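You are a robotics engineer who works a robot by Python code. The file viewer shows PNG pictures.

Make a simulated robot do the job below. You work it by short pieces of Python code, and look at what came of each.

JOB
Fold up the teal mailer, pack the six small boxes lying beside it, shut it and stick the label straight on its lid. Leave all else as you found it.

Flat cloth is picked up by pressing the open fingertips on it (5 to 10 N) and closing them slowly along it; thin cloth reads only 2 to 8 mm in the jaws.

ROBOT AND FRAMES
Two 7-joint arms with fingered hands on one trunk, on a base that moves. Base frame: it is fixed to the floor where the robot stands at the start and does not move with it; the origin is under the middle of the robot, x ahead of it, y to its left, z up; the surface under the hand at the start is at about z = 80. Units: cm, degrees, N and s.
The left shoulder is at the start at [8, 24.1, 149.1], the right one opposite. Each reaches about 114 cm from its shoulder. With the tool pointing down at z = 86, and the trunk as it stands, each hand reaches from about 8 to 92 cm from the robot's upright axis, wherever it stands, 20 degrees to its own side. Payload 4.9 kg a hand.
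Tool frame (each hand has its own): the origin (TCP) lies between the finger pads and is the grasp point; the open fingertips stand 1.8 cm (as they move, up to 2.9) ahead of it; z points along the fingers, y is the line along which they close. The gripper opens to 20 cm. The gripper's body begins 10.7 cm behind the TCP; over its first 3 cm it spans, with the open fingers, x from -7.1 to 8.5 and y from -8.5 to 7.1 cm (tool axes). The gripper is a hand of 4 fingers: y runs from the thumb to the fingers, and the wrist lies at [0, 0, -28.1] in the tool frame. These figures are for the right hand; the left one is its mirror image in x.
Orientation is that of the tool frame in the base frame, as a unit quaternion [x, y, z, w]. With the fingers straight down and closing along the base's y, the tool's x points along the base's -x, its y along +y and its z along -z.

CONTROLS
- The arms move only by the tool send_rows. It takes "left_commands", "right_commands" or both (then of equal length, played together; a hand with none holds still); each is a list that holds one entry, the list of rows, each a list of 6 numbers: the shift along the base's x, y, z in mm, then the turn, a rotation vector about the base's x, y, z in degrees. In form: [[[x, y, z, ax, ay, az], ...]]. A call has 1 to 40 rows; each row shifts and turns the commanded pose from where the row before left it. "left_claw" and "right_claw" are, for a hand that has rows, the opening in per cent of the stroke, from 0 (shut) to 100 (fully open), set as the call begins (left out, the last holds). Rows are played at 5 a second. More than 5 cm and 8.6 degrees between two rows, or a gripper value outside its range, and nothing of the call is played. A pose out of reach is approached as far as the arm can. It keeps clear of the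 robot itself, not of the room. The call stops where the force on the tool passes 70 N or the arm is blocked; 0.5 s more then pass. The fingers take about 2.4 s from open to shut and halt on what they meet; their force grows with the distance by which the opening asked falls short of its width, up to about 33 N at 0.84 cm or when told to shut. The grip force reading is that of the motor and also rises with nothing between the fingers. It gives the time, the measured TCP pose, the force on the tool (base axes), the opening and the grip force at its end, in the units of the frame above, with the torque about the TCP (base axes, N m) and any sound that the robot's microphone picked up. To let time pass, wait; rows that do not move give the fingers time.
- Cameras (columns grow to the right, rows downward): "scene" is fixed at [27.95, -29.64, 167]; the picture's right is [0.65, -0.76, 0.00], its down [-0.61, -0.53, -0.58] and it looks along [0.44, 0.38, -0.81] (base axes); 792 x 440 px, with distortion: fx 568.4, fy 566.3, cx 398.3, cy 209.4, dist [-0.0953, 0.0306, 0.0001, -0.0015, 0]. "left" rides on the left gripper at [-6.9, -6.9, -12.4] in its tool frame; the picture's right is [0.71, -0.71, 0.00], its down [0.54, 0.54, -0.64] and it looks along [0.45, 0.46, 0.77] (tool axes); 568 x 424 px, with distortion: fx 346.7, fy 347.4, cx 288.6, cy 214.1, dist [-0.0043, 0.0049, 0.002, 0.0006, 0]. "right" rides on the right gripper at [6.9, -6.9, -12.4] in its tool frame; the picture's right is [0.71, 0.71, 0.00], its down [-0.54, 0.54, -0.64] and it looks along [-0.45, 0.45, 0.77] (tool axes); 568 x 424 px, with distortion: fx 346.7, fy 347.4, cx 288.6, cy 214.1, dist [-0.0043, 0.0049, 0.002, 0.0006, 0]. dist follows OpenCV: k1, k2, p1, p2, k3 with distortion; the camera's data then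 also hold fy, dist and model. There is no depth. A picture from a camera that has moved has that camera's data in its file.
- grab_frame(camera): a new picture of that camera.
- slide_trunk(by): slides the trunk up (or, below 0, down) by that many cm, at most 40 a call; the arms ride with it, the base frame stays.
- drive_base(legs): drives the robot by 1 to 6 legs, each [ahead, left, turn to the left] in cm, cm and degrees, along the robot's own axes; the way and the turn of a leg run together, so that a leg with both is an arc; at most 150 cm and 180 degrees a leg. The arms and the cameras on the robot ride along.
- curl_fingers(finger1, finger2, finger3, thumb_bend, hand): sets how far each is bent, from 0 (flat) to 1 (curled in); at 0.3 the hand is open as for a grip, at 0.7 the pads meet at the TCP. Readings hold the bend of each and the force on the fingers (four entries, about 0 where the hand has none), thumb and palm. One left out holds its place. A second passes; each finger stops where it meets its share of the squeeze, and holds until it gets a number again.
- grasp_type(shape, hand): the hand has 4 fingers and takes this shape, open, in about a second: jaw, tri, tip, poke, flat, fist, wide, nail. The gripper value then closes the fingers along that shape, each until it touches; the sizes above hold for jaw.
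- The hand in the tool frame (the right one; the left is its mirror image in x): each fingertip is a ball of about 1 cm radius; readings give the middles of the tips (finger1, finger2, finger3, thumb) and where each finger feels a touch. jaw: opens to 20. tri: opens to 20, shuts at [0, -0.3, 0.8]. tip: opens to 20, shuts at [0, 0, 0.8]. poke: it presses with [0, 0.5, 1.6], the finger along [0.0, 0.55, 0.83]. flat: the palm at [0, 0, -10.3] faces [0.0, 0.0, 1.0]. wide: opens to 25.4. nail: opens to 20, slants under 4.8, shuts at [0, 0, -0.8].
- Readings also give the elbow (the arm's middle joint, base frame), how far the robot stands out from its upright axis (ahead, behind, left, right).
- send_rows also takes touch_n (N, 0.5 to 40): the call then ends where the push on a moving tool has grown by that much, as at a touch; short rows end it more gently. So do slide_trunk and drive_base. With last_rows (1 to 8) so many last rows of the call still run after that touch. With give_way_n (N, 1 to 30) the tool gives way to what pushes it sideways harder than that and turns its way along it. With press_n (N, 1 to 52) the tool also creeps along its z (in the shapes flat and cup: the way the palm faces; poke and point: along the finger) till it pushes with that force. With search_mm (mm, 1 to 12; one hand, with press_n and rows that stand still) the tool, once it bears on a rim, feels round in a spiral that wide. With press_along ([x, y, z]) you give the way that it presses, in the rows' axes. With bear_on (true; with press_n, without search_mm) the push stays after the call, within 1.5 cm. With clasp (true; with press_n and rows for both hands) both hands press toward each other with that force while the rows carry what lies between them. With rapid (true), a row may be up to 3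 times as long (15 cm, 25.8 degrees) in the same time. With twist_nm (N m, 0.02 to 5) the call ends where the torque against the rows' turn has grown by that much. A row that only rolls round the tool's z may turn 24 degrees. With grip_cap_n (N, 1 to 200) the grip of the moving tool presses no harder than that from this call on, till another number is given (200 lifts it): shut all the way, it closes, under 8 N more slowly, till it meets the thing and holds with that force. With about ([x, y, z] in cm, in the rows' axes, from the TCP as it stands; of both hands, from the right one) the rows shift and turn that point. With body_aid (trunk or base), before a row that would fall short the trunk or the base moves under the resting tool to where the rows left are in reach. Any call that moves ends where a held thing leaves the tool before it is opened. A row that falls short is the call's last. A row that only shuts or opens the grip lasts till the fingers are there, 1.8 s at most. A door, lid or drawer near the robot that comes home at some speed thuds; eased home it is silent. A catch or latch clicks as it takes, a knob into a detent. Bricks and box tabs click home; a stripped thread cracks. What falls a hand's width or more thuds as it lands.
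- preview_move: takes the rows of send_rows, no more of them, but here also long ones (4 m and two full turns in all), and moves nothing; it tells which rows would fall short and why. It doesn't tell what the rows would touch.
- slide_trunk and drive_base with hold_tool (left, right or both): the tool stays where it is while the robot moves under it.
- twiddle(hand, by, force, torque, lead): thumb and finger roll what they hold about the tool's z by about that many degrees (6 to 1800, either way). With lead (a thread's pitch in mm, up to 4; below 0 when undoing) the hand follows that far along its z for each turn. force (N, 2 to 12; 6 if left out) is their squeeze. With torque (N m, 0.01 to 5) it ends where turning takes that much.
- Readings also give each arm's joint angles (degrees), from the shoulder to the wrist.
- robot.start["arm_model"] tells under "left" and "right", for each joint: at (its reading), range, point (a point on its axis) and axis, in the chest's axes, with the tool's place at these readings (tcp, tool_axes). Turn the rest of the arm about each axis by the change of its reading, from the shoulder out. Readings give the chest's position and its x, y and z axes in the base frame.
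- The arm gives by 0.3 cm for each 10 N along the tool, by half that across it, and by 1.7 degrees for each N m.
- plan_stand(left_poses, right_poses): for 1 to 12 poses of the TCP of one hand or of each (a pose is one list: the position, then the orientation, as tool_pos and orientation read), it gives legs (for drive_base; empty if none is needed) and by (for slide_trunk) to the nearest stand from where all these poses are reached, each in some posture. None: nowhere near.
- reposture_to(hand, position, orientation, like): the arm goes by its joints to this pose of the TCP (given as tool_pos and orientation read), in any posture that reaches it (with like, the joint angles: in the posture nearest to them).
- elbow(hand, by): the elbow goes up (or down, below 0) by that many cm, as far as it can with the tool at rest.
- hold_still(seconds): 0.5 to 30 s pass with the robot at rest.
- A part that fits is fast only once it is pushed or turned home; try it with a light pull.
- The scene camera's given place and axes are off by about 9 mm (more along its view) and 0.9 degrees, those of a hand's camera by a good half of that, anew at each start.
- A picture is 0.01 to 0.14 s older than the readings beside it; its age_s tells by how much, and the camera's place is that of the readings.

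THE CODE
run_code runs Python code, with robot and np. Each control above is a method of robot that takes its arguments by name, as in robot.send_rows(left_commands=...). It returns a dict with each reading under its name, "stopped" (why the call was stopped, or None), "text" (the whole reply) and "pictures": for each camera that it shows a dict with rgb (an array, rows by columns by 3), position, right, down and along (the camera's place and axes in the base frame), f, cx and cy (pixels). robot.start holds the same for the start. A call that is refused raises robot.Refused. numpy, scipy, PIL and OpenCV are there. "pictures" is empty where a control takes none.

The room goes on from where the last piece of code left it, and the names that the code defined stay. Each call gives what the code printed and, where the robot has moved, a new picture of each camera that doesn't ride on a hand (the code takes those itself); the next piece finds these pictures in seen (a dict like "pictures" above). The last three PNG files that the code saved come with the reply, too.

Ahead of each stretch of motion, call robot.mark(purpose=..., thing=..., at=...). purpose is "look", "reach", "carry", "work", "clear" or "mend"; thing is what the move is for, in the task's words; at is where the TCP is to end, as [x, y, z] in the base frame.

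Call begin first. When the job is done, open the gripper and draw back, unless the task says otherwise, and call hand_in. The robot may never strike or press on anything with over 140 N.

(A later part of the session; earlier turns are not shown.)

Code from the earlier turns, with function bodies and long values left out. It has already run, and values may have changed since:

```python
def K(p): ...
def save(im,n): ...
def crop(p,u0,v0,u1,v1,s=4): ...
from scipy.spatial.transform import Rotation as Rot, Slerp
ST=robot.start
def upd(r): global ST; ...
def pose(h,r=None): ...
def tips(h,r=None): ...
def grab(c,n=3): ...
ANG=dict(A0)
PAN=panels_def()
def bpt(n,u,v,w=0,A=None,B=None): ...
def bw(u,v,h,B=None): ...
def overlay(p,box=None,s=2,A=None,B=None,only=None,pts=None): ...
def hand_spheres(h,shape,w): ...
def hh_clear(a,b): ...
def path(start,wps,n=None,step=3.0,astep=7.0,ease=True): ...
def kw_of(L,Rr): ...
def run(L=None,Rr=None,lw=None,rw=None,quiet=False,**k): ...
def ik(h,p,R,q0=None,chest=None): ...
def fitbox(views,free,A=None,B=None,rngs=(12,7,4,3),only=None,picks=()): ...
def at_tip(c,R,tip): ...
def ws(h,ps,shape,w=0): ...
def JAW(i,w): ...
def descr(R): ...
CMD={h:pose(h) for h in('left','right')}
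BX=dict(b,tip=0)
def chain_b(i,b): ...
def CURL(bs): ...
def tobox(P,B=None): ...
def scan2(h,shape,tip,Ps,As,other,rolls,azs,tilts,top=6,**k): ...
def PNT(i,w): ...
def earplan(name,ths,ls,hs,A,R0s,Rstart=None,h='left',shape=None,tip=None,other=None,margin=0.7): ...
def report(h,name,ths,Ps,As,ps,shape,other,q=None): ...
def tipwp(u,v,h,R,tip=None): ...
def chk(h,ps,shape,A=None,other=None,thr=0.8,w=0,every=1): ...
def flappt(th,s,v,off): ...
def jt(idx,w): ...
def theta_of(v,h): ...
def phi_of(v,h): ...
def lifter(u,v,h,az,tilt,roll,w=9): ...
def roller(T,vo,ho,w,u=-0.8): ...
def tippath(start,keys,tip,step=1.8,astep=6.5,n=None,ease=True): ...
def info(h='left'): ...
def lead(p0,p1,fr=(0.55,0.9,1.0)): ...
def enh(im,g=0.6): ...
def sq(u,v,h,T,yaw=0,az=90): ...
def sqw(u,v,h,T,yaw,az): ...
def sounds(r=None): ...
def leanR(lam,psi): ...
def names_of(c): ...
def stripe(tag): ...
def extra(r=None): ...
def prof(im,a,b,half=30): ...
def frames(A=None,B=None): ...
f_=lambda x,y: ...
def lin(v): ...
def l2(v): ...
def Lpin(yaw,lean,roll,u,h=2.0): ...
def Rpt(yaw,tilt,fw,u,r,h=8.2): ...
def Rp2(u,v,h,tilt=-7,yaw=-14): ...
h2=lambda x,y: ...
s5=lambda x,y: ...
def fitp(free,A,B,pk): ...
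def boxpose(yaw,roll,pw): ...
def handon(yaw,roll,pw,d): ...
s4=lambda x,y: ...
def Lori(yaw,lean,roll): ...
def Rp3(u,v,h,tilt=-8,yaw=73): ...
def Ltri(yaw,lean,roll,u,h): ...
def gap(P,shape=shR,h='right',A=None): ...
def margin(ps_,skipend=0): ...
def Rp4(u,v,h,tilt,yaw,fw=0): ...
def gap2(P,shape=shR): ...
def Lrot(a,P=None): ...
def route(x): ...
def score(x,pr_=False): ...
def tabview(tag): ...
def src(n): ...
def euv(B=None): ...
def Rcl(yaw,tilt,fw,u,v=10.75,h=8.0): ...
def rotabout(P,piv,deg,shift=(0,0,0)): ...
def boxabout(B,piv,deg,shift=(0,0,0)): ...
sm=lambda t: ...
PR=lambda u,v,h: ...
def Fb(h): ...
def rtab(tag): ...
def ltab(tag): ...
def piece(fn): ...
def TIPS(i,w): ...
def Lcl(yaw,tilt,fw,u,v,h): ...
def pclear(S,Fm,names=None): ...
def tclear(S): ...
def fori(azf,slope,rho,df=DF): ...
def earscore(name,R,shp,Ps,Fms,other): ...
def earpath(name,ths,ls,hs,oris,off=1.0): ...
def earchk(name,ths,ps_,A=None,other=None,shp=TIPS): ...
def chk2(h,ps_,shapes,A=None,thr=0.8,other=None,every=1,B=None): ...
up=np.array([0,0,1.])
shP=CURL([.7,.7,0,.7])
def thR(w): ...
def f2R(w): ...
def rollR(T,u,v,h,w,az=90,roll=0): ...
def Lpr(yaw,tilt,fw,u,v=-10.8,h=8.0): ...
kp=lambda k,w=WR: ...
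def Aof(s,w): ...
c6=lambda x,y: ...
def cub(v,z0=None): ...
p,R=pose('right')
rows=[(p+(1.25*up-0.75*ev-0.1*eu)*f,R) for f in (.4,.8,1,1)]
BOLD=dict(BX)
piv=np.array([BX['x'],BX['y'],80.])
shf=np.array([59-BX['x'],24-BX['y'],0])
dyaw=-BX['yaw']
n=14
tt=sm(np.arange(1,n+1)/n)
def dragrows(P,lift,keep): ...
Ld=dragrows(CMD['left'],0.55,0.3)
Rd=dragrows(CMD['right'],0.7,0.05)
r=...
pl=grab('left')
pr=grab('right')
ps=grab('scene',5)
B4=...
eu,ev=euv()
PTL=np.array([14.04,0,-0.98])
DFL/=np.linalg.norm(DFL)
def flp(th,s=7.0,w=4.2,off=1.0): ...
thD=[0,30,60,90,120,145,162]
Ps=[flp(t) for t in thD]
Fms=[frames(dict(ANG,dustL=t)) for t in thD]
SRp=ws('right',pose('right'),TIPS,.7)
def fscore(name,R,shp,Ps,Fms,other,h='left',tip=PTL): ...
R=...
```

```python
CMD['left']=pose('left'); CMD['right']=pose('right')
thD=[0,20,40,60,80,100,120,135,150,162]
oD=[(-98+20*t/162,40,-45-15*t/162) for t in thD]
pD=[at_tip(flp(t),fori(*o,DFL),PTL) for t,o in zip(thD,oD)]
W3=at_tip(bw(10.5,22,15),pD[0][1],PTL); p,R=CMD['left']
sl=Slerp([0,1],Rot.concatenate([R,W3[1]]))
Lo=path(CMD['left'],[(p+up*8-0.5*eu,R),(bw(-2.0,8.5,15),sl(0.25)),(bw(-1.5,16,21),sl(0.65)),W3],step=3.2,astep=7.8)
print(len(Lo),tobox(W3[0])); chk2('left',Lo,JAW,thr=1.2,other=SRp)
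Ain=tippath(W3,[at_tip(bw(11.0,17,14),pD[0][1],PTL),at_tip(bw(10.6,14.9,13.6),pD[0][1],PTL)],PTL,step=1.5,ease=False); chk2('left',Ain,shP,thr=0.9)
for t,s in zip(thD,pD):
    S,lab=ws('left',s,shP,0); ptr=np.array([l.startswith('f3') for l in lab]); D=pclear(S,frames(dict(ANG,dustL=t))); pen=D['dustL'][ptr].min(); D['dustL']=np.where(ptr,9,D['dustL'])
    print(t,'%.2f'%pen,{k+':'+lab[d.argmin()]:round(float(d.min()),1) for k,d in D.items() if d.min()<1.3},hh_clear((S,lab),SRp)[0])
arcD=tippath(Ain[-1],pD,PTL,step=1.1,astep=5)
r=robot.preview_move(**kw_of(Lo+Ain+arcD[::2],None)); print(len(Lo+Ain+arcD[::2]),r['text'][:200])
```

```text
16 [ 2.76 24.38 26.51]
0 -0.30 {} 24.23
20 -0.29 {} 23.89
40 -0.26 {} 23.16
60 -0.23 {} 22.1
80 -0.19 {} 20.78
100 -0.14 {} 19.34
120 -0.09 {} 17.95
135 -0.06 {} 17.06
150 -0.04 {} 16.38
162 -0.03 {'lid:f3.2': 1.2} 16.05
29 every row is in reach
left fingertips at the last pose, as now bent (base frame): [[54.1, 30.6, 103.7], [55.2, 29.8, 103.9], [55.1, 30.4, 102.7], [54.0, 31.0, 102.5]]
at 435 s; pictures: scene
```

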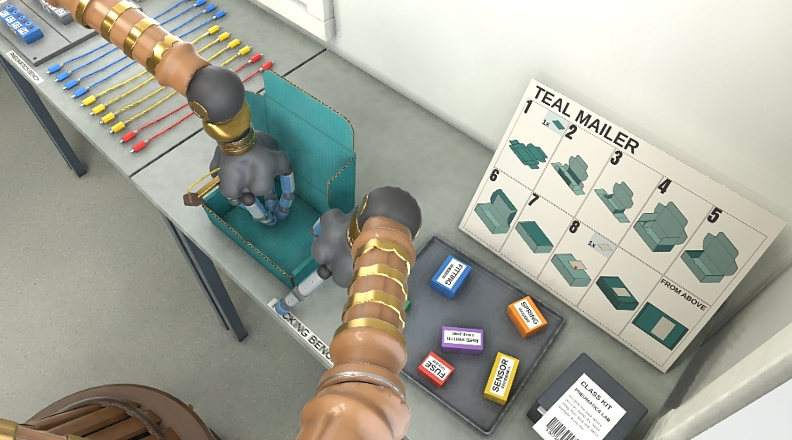

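```python
Wm=(bw(-1.5,17,21.5),sl(0.7))
Lo1=path(CMD['left'],[(p+up*8-0.5*eu,R),(bw(-2.0,8.5,15),sl(0.28)),Wm],step=3.2,astep=7.8)
Lo2=tippath(Wm,[W3,at_tip(bw(11.0,17,14),pD[0][1],PTL),at_tip(bw(10.6,14.9,13.6),pD[0][1],PTL)],PTL,step=1.6,astep=5)
for b in (.5,.3,0): chk2('left',[Wm]+Lo2[:4],CURL([.7,.7,b,.7]),thr=1.2)
chk2('left',Lo2,shP,thr=0.9); print(len(Lo1),len(Lo2))
d=np.array([0,0,-1.])-0.2*ev
robot.mark(purpose='work',thing='teal mailer',at=CMD['right'][0].round(1).tolist())
r=run(Rr=[CMD['right']]*4,press_n=16,press_along=[float(v) for v in d/np.linalg.norm(d)],bear_on=True,quiet=True); info('right')
robot.mark(purpose='reach',thing='left dust flap of the teal mailer',at=Lo2[-1][0].round(1).tolist())
r=run(Lo1,quiet=True); info('left')
if not r['stopped']:
    r=upd(robot.curl_fingers(hand='left',finger3=0.0)); r=run(Lo2,quiet=True); info('left'); print(ST['left_bend'],ST.get('right_still pressing with'))
ps=grab('scene'); pl=grab('left')
save(overlay(pl,s=2),'b.png'); save(overlay(ps,(140,10,440,340),s=3),'c.png')
```

```text
12 12
435.8 stop None w 0.75 F [-1.7, 1.9, 15.1] ff [0.0, 19.2, 0.0, 0.0, 17.4, 0.0] tips [[-10.64, -11.99, 1.24], [0.87, -10.02, 1.98], [12.45, -12.24, 1.43], [0.85, -12.22, 1.75]] | other [-1.4, 0.4, 5.7] [0.0, 0.0, 0.0, 0.1, 0.0, 0.1]
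439.4 stop None w 0.0 F [-0.1, -0.6, 0.6] ff [0.0, 0.1, 0.1, 0.0, 0.1, 0.0] tips [[-2.23, 16.04, 21.43], [-1.26, 15.33, 21.25], [-1.26, 16.21, 20.41], [-2.47, 16.97, 20.53]] | other [-1.4, -0.9, 17.1] [0.1, 20.1, 0.1, 0.1, 20.2, 0.1]
443.6 stop None w 1.04 F [-0.7, -0.3, -0.5] ff [0.1, 0.0, 0.0, 0.1, 0.0, 0.1] tips [[5.83, 17.45, 23.54], [3.18, 20.6, 22.16], [10.67, 15.06, 13.18], [3.81, 17.26, 25.16]] | other [-1.5, 1.5, 15.0] [0.0, 20.2, 0.0, 0.0, 18.9, 0.1]
[0.83, 0.87, 0.0, 0.81] 16
at 444 s; pictures: scene, b.png, c.png
```

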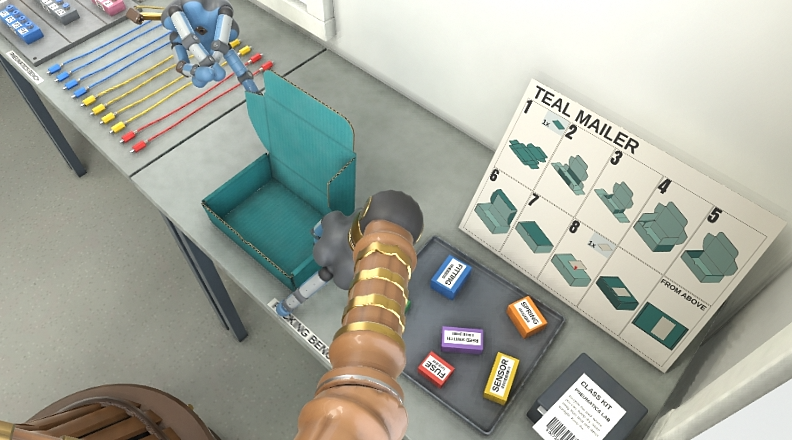

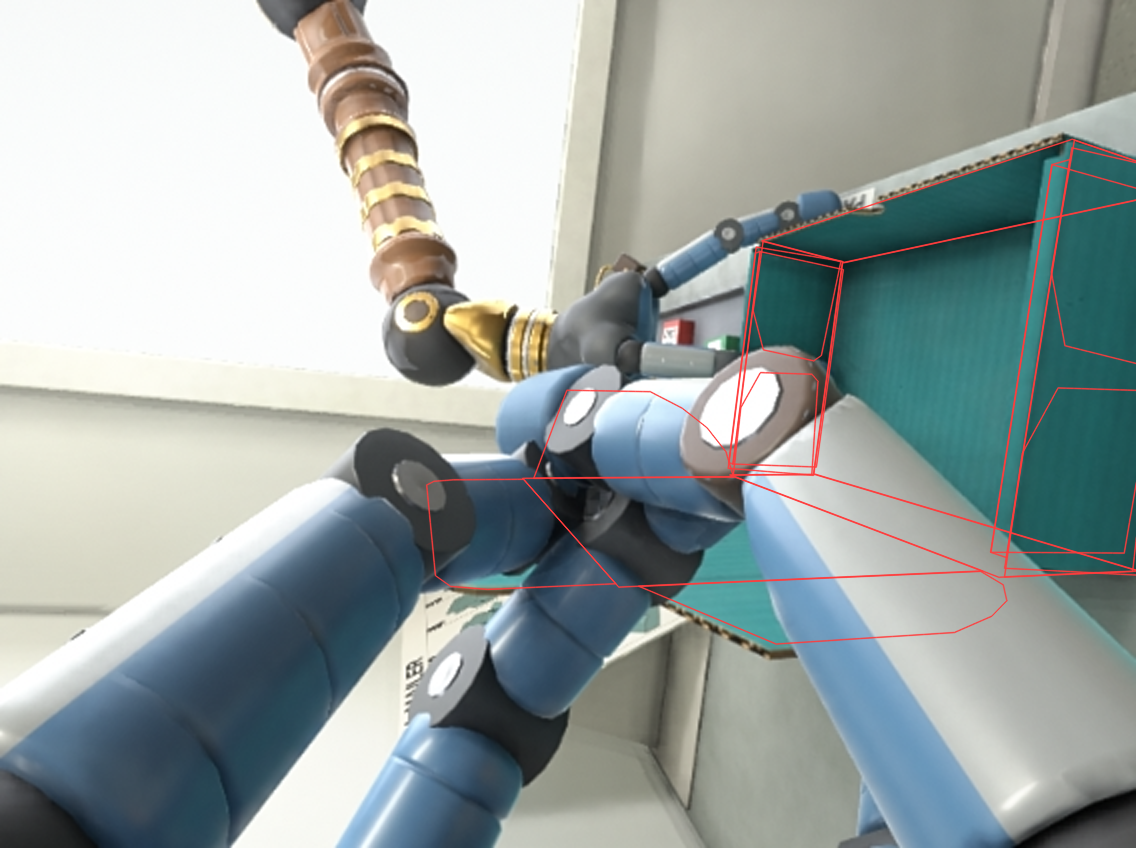

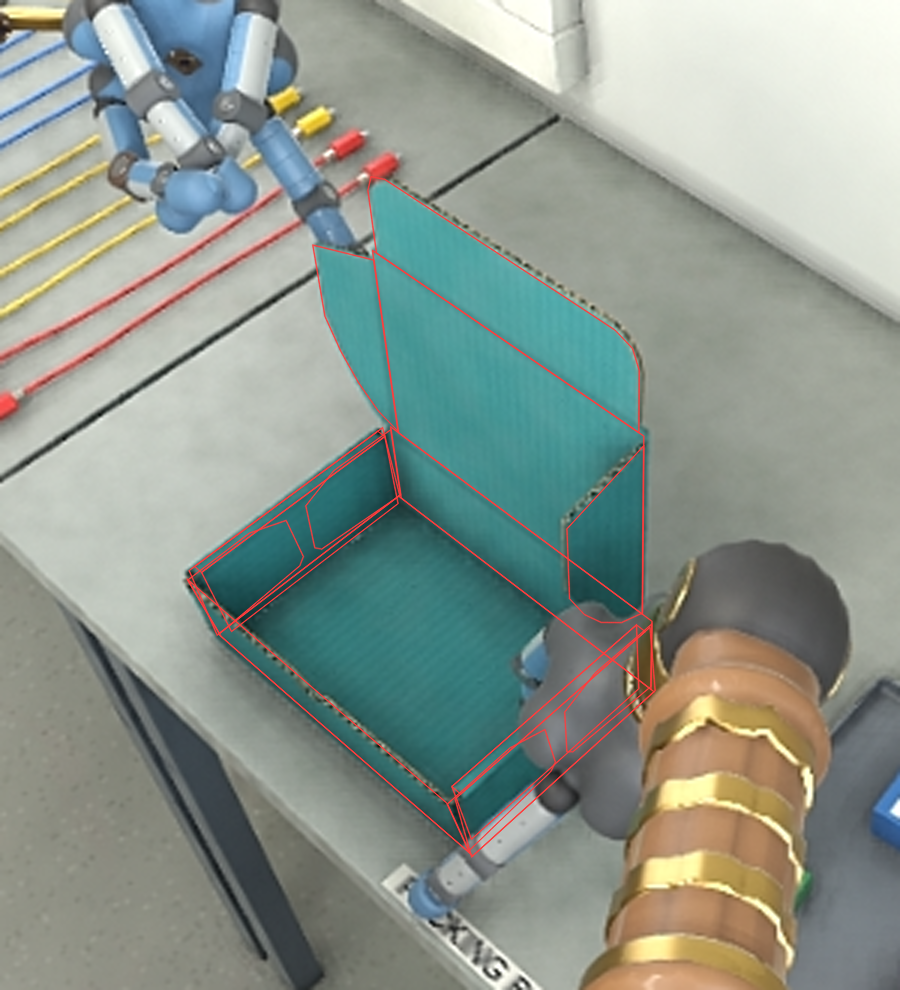

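```python
shX=CURL([.83,.87,0,.81])
arcD=tippath(CMD['left'],pD[:-1],PTL,step=1.1,astep=5)
for t,s in zip(thD,pD):
    S,lab=ws('left',s,shX,0); m=np.array([not l.startswith('f3') for l in lab]); D=pclear(S[m],frames(dict(ANG,dustL=t))); print(t,round(min(d.min() for d in D.values()),1),end='; ')
robot.mark(purpose='work',thing='left dust flap of the teal mailer',at=pD[-1][0].round(1).tolist())
r=run(arcD,quiet=True); info('left'); print(ST['left_fingertips'])
ps=grab('scene'); pl=grab('left'); pr=grab('right'); At=dict(ANG,dustL=148)
save(overlay(pr,s=2,A=At),'a.png'); save(overlay(pl,s=2,A=At),'b.png'); save(overlay(ps,(140,10,440,340),s=3,A=At),'c.png')
```

```text
0 6.7; 20 6.6; 40 6.5; 60 6.6; 80 6.9; 100 7.4; 120 7.9; 135 7.5; 150 6.5; 162 5.8; 447.1 stop None w 1.04 F [0.5, 0.2, -0.6] ff [0.0, 0.0, 0.3, 0.1, 0.0, 0.1] tips [[-1.48, 8.74, 22.84], [-4.31, 11.44, 20.94], [5.51, 7.35, 13.74], [-3.71, 8.19, 24.04]] | other [-2.3, -0.4, 14.9] [0.0, 19.9, 0.0, 0.0, 20.3, 0.0]
[[2.38, 1.13, -1.51], [1.5, -3.04, -2.34], [13.88, 0.09, -0.98], [0.06, 0.8, -0.41]]
at 447 s; pictures: scene, a.png, b.png, c.png
```

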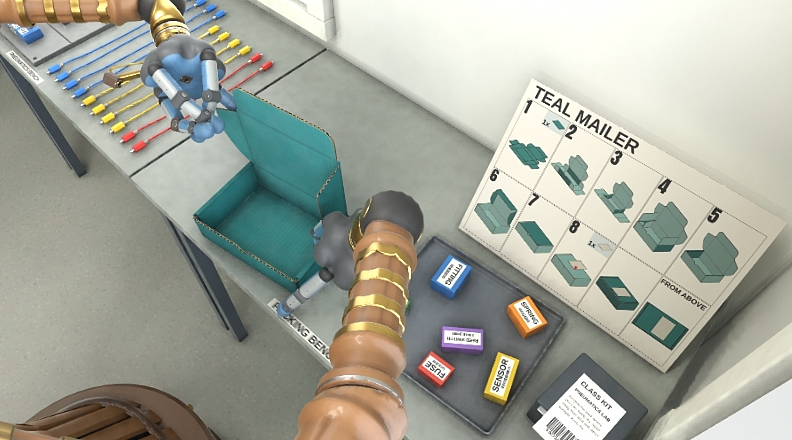

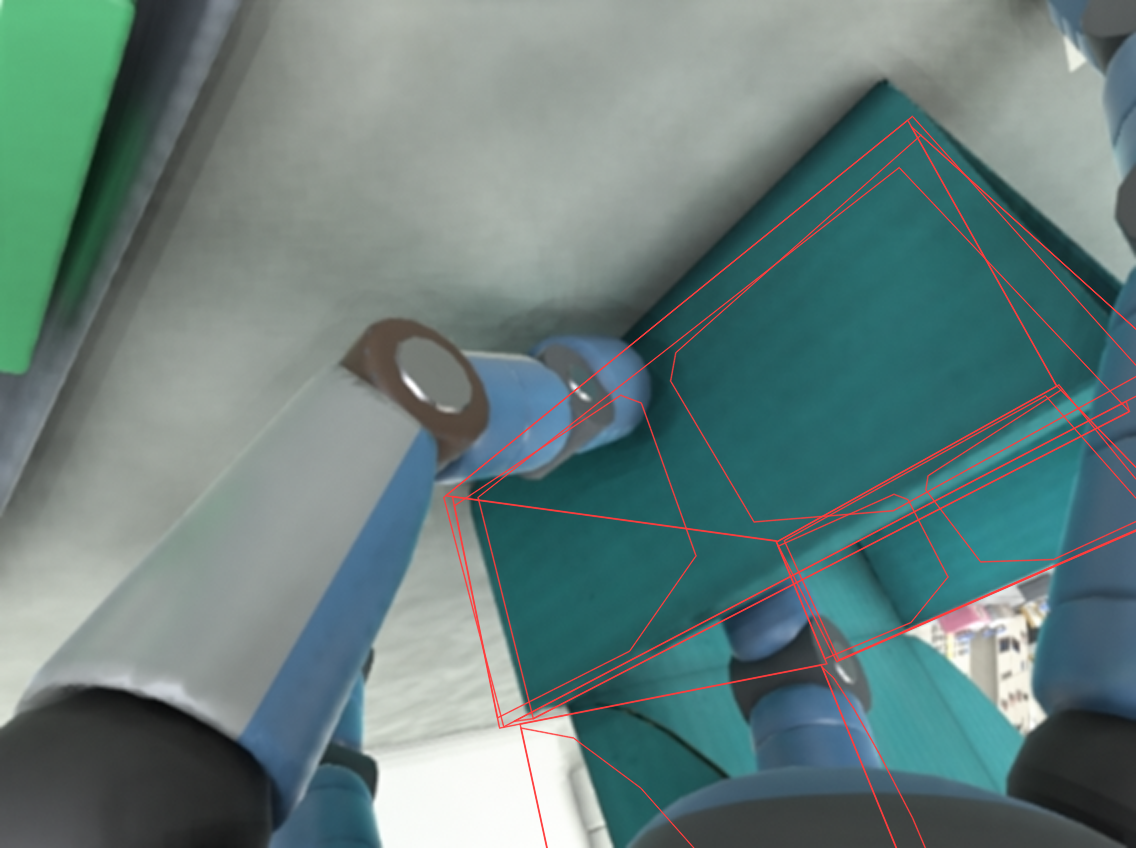

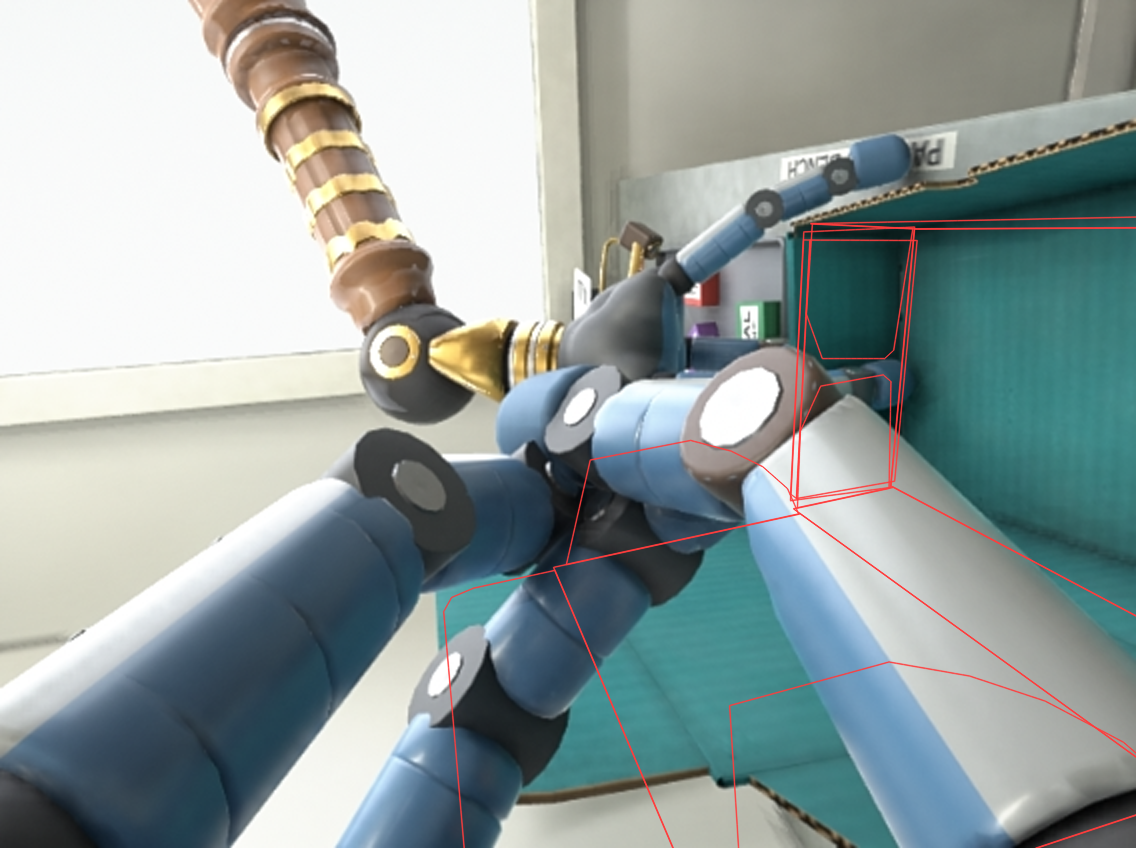

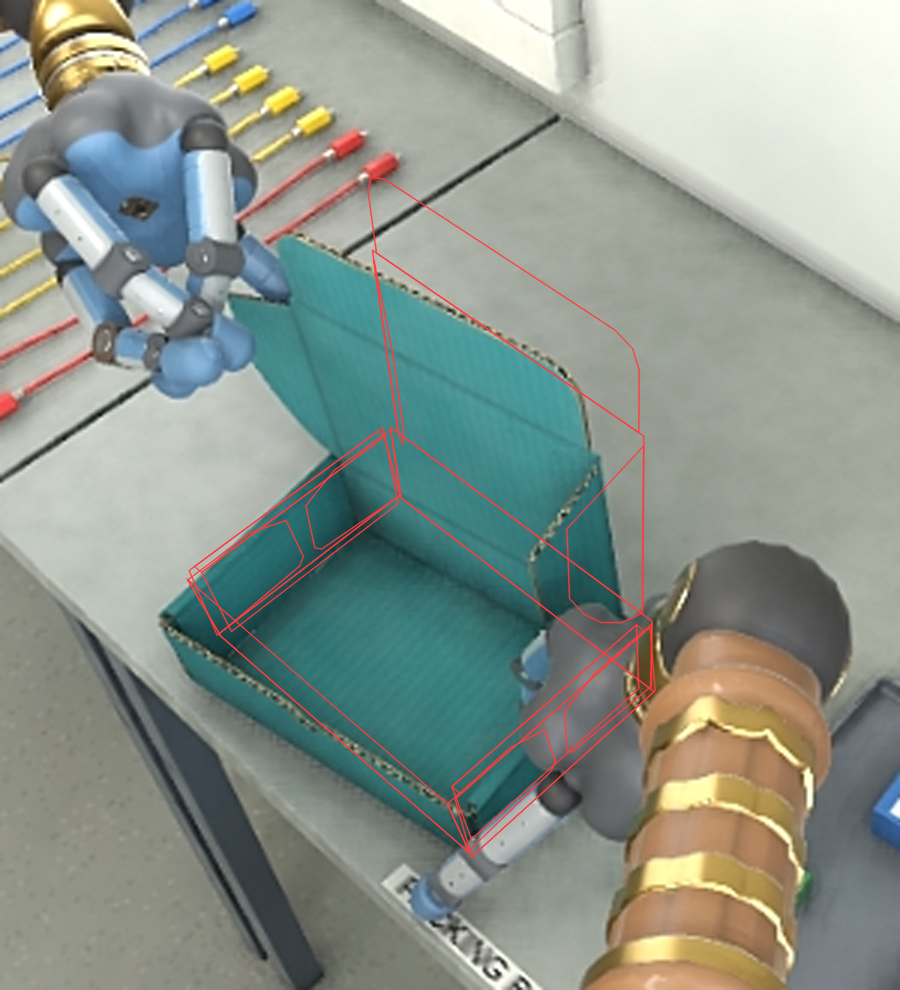

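```python
ps_=grab('scene',5); pl_=grab('left',3); pr_=grab('right',3)
save(overlay(ps_,None,2),'a.png')
save(enh(crop(pl_,0,0,568,424,2),0.8),'b.png')
save(enh(crop(pr_,0,0,568,424,2),0.8),'c.png')
print(BX,ANG); info('left'); info('right')
for k,v in PAN.items(): print(k,v)
```

```text
{'x': 58.80760622259142, 'y': 23.796530935914156, 'z': 80.15, 'yaw': 0.2581766037008224, 'tip': 0, 'roll': 0, 'pitch': 0} {'front': 85.5, 'back': 85.5, 'lid': 0, 'tuck': 0, 'dustL': 2, 'dustR': 90, 'eFL': 90, 'eFR': 90, 'eBL': 90, 'eBR': 90, 'sL': 90, 'sR': 90, 'r1L': 88, 'r1R': 88, 'r2L': 92, 'r2R': 92}
447.1 stop None w 1.04 F [0.5, 0.2, -0.6] ff [0.0, 0.0, 0.3, 0.1, 0.0, 0.1] tips [[-1.48, 8.74, 22.84], [-4.31, 11.44, 20.94], [5.51, 7.35, 13.74], [-3.71, 8.19, 24.04]] | other [-2.3, -0.4, 14.9] [0.0, 19.9, 0.0, 0.0, 20.3, 0.0]
447.1 stop None w 0.82 F [-2.3, -0.4, 14.9] ff [0.0, 19.9, 0.0, 0.0, 20.3, 0.0] tips [[-10.61, -12.07, 0.97], [0.7, -10.04, 1.76], [12.48, -12.32, 1.16], [0.9, -12.36, 1.53]] | other [0.5, 0.2, -0.6] [0.0, 0.0, 0.3, 0.1, 0.0, 0.1]
base (None, None, None, [(-7.4, -11.5), (7.4, -11.5), (7.4, 11.5), (-7.4, 11.5)])
front ('base', (-7.4, 0), (0, 1), [(-7.4, -11.25), (-7.4, 11.25), (-13.8, 11.25), (-13.8, -11.25)])
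back ('base', (7.4, 0), (0, -1), [(7.4, -11.25), (7.4, 11.25), (13.95, 11.25), (13.95, -11.25)])
lid ('back', (13.95, 0), (0, -1), [(13.95, -10.5), (13.95, 10.5), (28.35, 10.5), (28.35, -10.5)])
tuck ('lid', (28.35, 0), (0, -1), [(28.35, -10.15), (28.35, 10.15), (32.65, 10.15), (33.8, 9.7), (34.25, 8.5), (34.25, -8.5), (33.8, -9.7), (32.65, -10.15)])
dustL ('lid', (0, 10.5), (1, 0), [(14.049999999999999, 10.5), (14.7, 12.2), (16.15, 13.8), (17.95, 15.05), (20.2, 16.08), (25.7, 16.05), (27.650000000000002, 10.5)])
eFL ('front', (0, 11.25), (1, 0), [(-7.7, 11.25), (-7.7, 17.8), (-8.2, 18.27), (-12.11, 18.27), (-13.42, 15.86), (-13.7, 11.25)])
eBL ('back', (0, 11.25), (1, 0), [(7.7, 11.25), (7.7, 17.8), (8.2, 18.27), (12.11, 18.27), (13.42, 15.86), (13.7, 11.25)])
sL ('base', (0, 11.5), (1, 0), [(-7.5, 11.5), (7.5, 11.5), (7.5, 18.1), (-7.5, 18.1)])
r1L ('sL', (0, 18.1), (1, 0), [(-7.1, 18.1), (7.1, 18.1), (7.1, 18.78), (-7.1, 18.78)])
r2L ('r1L', (0, 18.78), (1, 0), [(-7.1, 18.78), (7.1, 18.78), (6.82, 25.1), (-6.82, 25.1)])
dustR ('lid', (0, -10.5), (-1, 0), [(14.049999999999999, -10.5), (14.7, -12.2), (16.15, -13.8), (17.95, -15.05), (20.2, -16.08), (25.7, -16.05), (27.650000000000002, -10.5)])
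eFR ('front', (0, -11.25), (-1, 0), [(-7.7, -11.25), (-7.7, -17.8), (-8.2, -18.27), (-12.11, -18.27), (-13.42, -15.86), (-13.7, -11.25)])
eBR ('back', (0, -11.25), (-1, 0), [(7.7, -11.25), (7.7, -17.8), (8.2, -18.27), (12.11, -18.27), (13.42, -15.86), (13.7, -11.25)])
sR ('base', (0, -11.5), (-1, 0), [(-7.5, -11.5), (7.5, -11.5), (7.5, -18.1), (-7.5, -18.1)])
r1R ('sR', (0, -18.1), (-1, 0), [(-7.1, -18.1), (7.1, -18.1), (7.1, -18.78), (-7.1, -18.78)])
r2R ('r1R', (0, -18.78), (-1, 0), [(-7.1, -18.78), (7.1, -18.78), (6.82, -25.1), (-6.82, -25.1)])
at 447 s; pictures: a.png, b.png, c.png
```

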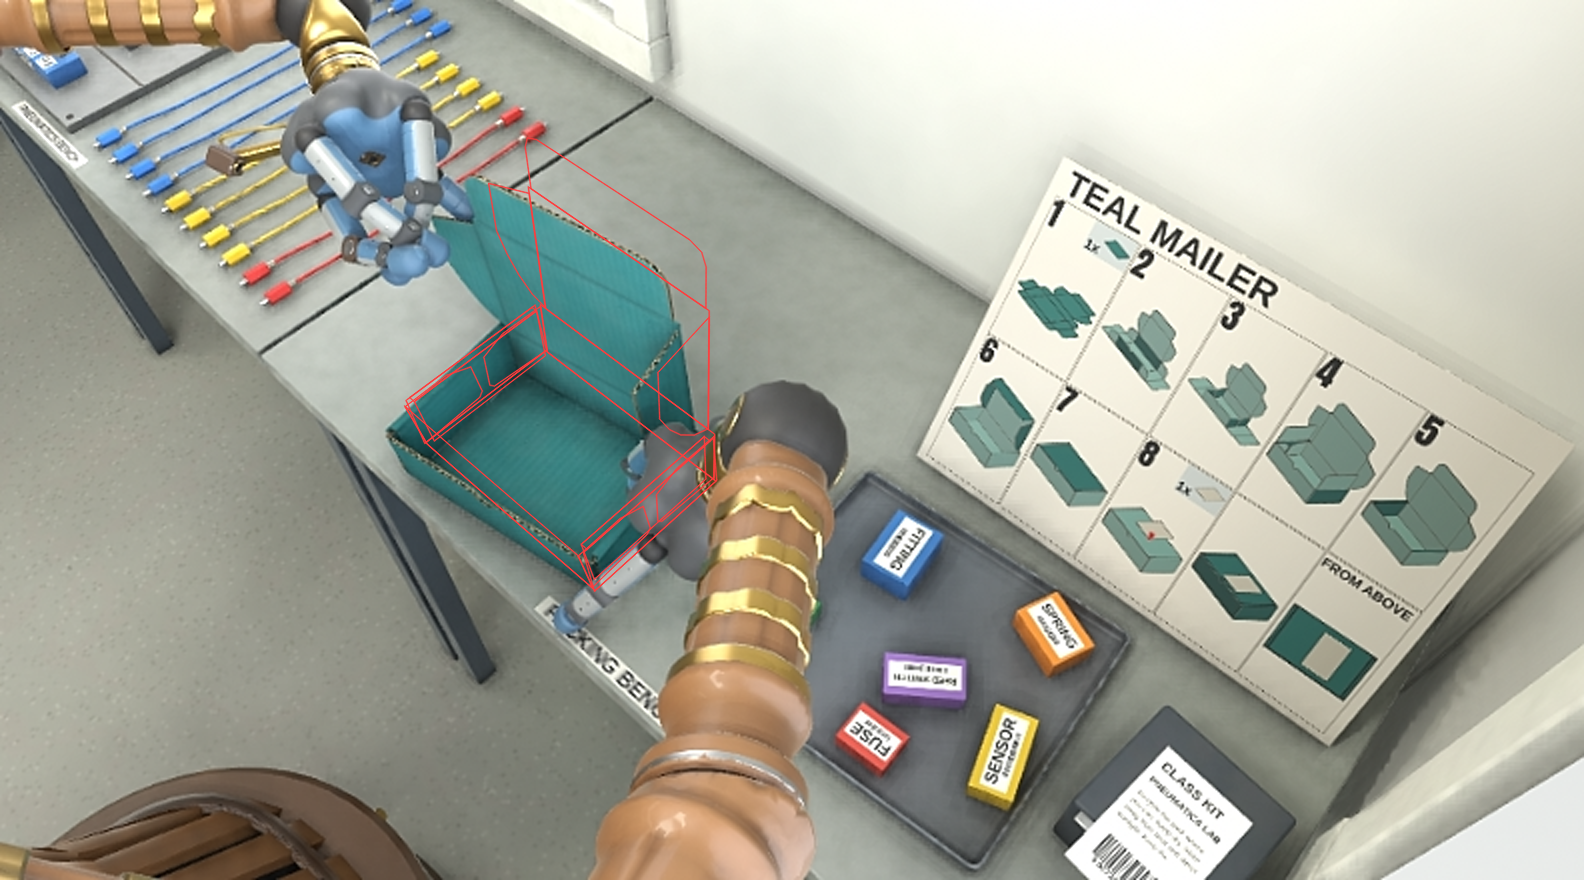

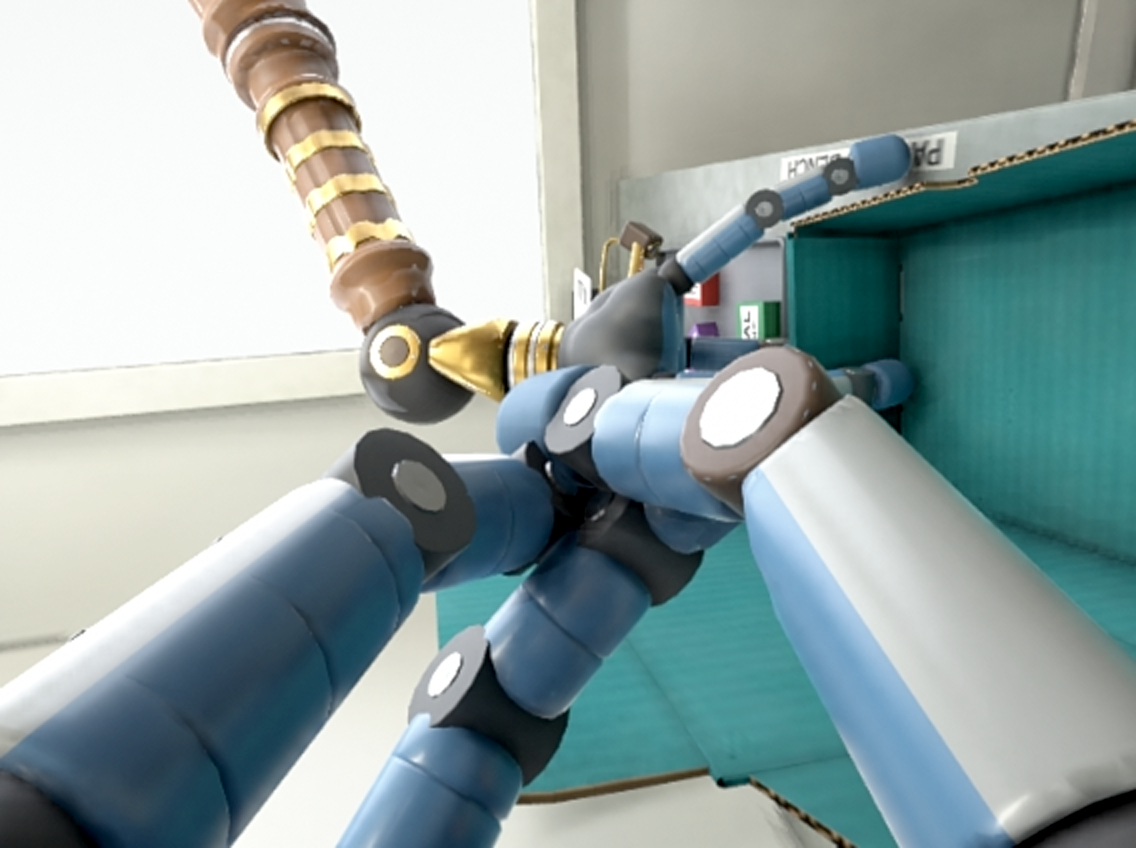

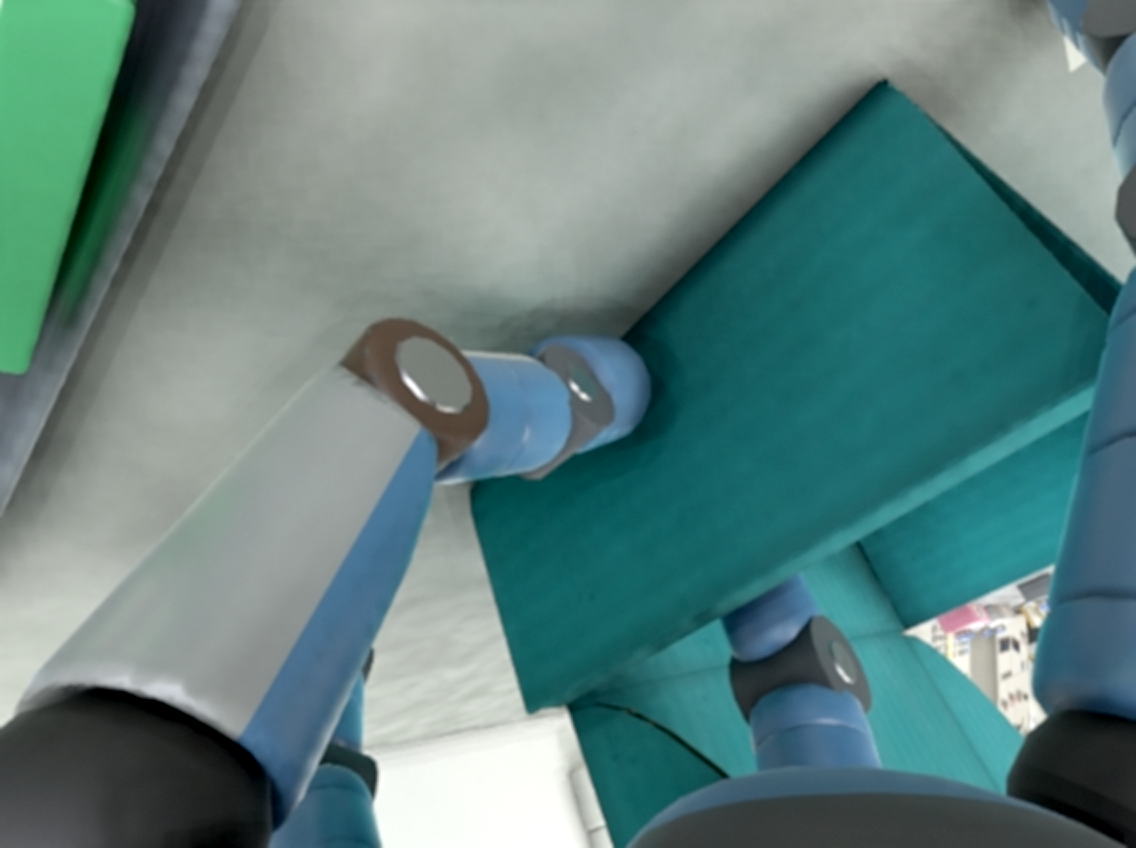

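```python
save(enh(crop(ps_,180,70,380,310,5),0.7),'a.png')
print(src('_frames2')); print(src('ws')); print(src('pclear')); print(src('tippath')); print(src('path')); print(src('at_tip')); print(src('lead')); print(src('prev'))
```

```text
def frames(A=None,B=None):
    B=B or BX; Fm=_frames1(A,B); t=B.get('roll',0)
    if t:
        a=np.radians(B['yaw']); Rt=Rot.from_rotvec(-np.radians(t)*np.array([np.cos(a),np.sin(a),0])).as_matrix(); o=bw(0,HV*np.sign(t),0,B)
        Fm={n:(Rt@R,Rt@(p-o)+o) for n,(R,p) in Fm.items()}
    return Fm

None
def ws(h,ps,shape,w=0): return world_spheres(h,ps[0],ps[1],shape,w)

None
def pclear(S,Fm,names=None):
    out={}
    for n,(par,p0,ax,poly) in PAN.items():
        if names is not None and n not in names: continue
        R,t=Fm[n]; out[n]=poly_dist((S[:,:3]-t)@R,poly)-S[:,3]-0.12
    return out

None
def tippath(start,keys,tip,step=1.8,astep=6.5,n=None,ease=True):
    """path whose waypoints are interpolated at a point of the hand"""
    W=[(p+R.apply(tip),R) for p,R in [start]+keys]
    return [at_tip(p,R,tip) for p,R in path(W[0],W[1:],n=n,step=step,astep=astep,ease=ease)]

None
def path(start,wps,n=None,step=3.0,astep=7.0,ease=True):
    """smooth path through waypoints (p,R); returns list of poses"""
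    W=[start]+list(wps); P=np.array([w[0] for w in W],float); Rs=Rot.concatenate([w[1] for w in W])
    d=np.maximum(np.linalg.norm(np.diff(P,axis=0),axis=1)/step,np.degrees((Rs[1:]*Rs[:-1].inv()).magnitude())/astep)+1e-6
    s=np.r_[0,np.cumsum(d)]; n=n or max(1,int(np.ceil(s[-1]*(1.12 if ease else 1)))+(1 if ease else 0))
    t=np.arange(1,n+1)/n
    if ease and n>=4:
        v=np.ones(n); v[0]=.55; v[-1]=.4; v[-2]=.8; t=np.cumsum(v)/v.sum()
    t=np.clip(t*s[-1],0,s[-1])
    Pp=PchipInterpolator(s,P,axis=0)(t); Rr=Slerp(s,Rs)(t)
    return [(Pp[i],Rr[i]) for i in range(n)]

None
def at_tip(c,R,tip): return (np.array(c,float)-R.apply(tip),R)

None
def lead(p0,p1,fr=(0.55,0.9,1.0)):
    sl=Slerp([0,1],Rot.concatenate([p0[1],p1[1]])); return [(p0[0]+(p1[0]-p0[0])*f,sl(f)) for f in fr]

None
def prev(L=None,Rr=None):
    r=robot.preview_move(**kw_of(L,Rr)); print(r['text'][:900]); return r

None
at 447 s; pictures: a.png
```

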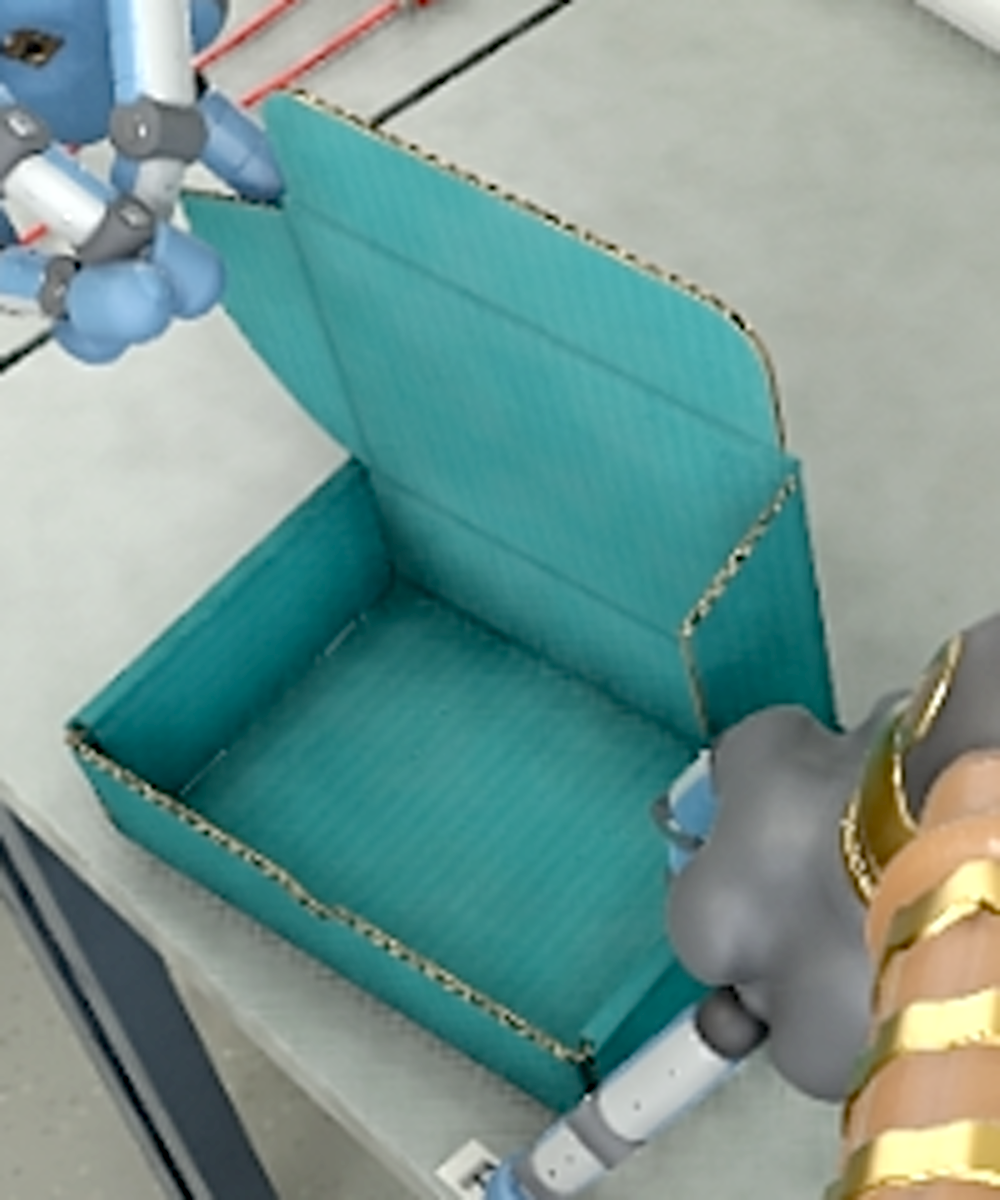

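```python
f=lambda x,y:(180+(x+.5)/5-.5,70+(y+.5)/5-.5)
pk=[(ps_,'front',(-13.8,11.25,0),f(70,738)),(ps_,'front',(-13.8,-11.25,0),f(585,1060)),
(ps_,'lid',(28.35,-10.5,0),f(797,460)),(ps_,'lid',(28.35,10.5,0),f(283,200)),
(ps_,'dustR',(25.7,-16.05,0),f(686,633)),(ps_,'dustL',(25.7,16.05,0),f(183,196)),
(ps_,'lid',(13.95,10.5,0),f(370,472)),(ps_,'base',(7.27,10.7,0.13),f(395,578)),(ps_,'base',(-7.4,11.5,0),f(117,826))]
A1,B1=fitp(['x','y','yaw','lid','dustL','dustR'],ANG,dict(BX,yaw=9,x=57),pk)
A1,B1=fitbox([ps_,pl_,pr_],['x','y','yaw','lid','dustL','dustR','tuck','back'],A1,B1,rngs=(5,4,3),picks=pk)
save(overlay(ps_,(180,70,380,310),5,A1,B1),'a.png'); save(overlay(pl_,None,2,A1,B1),'b.png'); save(overlay(pr_,None,2,A1,B1),'c.png')
print(tobox(tips('left'),B1).round(2), tobox(tips('right'),B1).round(2))
```

```text
{'x': np.float64(57.22), 'y': np.float64(23.42), 'yaw': np.float64(8.93), 'lid': np.float64(9.64), 'dustL': np.float64(0.55), 'dustR': np.float64(95.72)} [-0.5  1.6 -1.1  0.1  0.1  0.1 -0.9 -0.3  0.2 -0.3 -1.  -1.   2.9 -2.3  1.  -0.1  0.7  1.8]
{'x': (57.33, 0.03), 'y': (23.76, 0.03), 'yaw': (8.46, 0.15), 'lid': (-0.57, 1.2), 'dustL': (1.62, 1.24), 'dustR': (90.66, 1.02), 'tuck': (1.95, 0.72), 'back': (92.81, 0.88)} [76, 22, 26] med 0.98
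[[ 1.25  8.69 22.84]
 [-1.16 11.76 20.94]
 [ 7.98  6.31 13.74]
 [-1.03  8.46 24.04]] [[-10.75 -10.61   0.97]
 [  0.74 -10.22   1.76]
 [ 12.07 -14.15   1.16]
 [  0.6  -12.54   1.53]]
at 447 s; pictures: a.png, b.png, c.png
```

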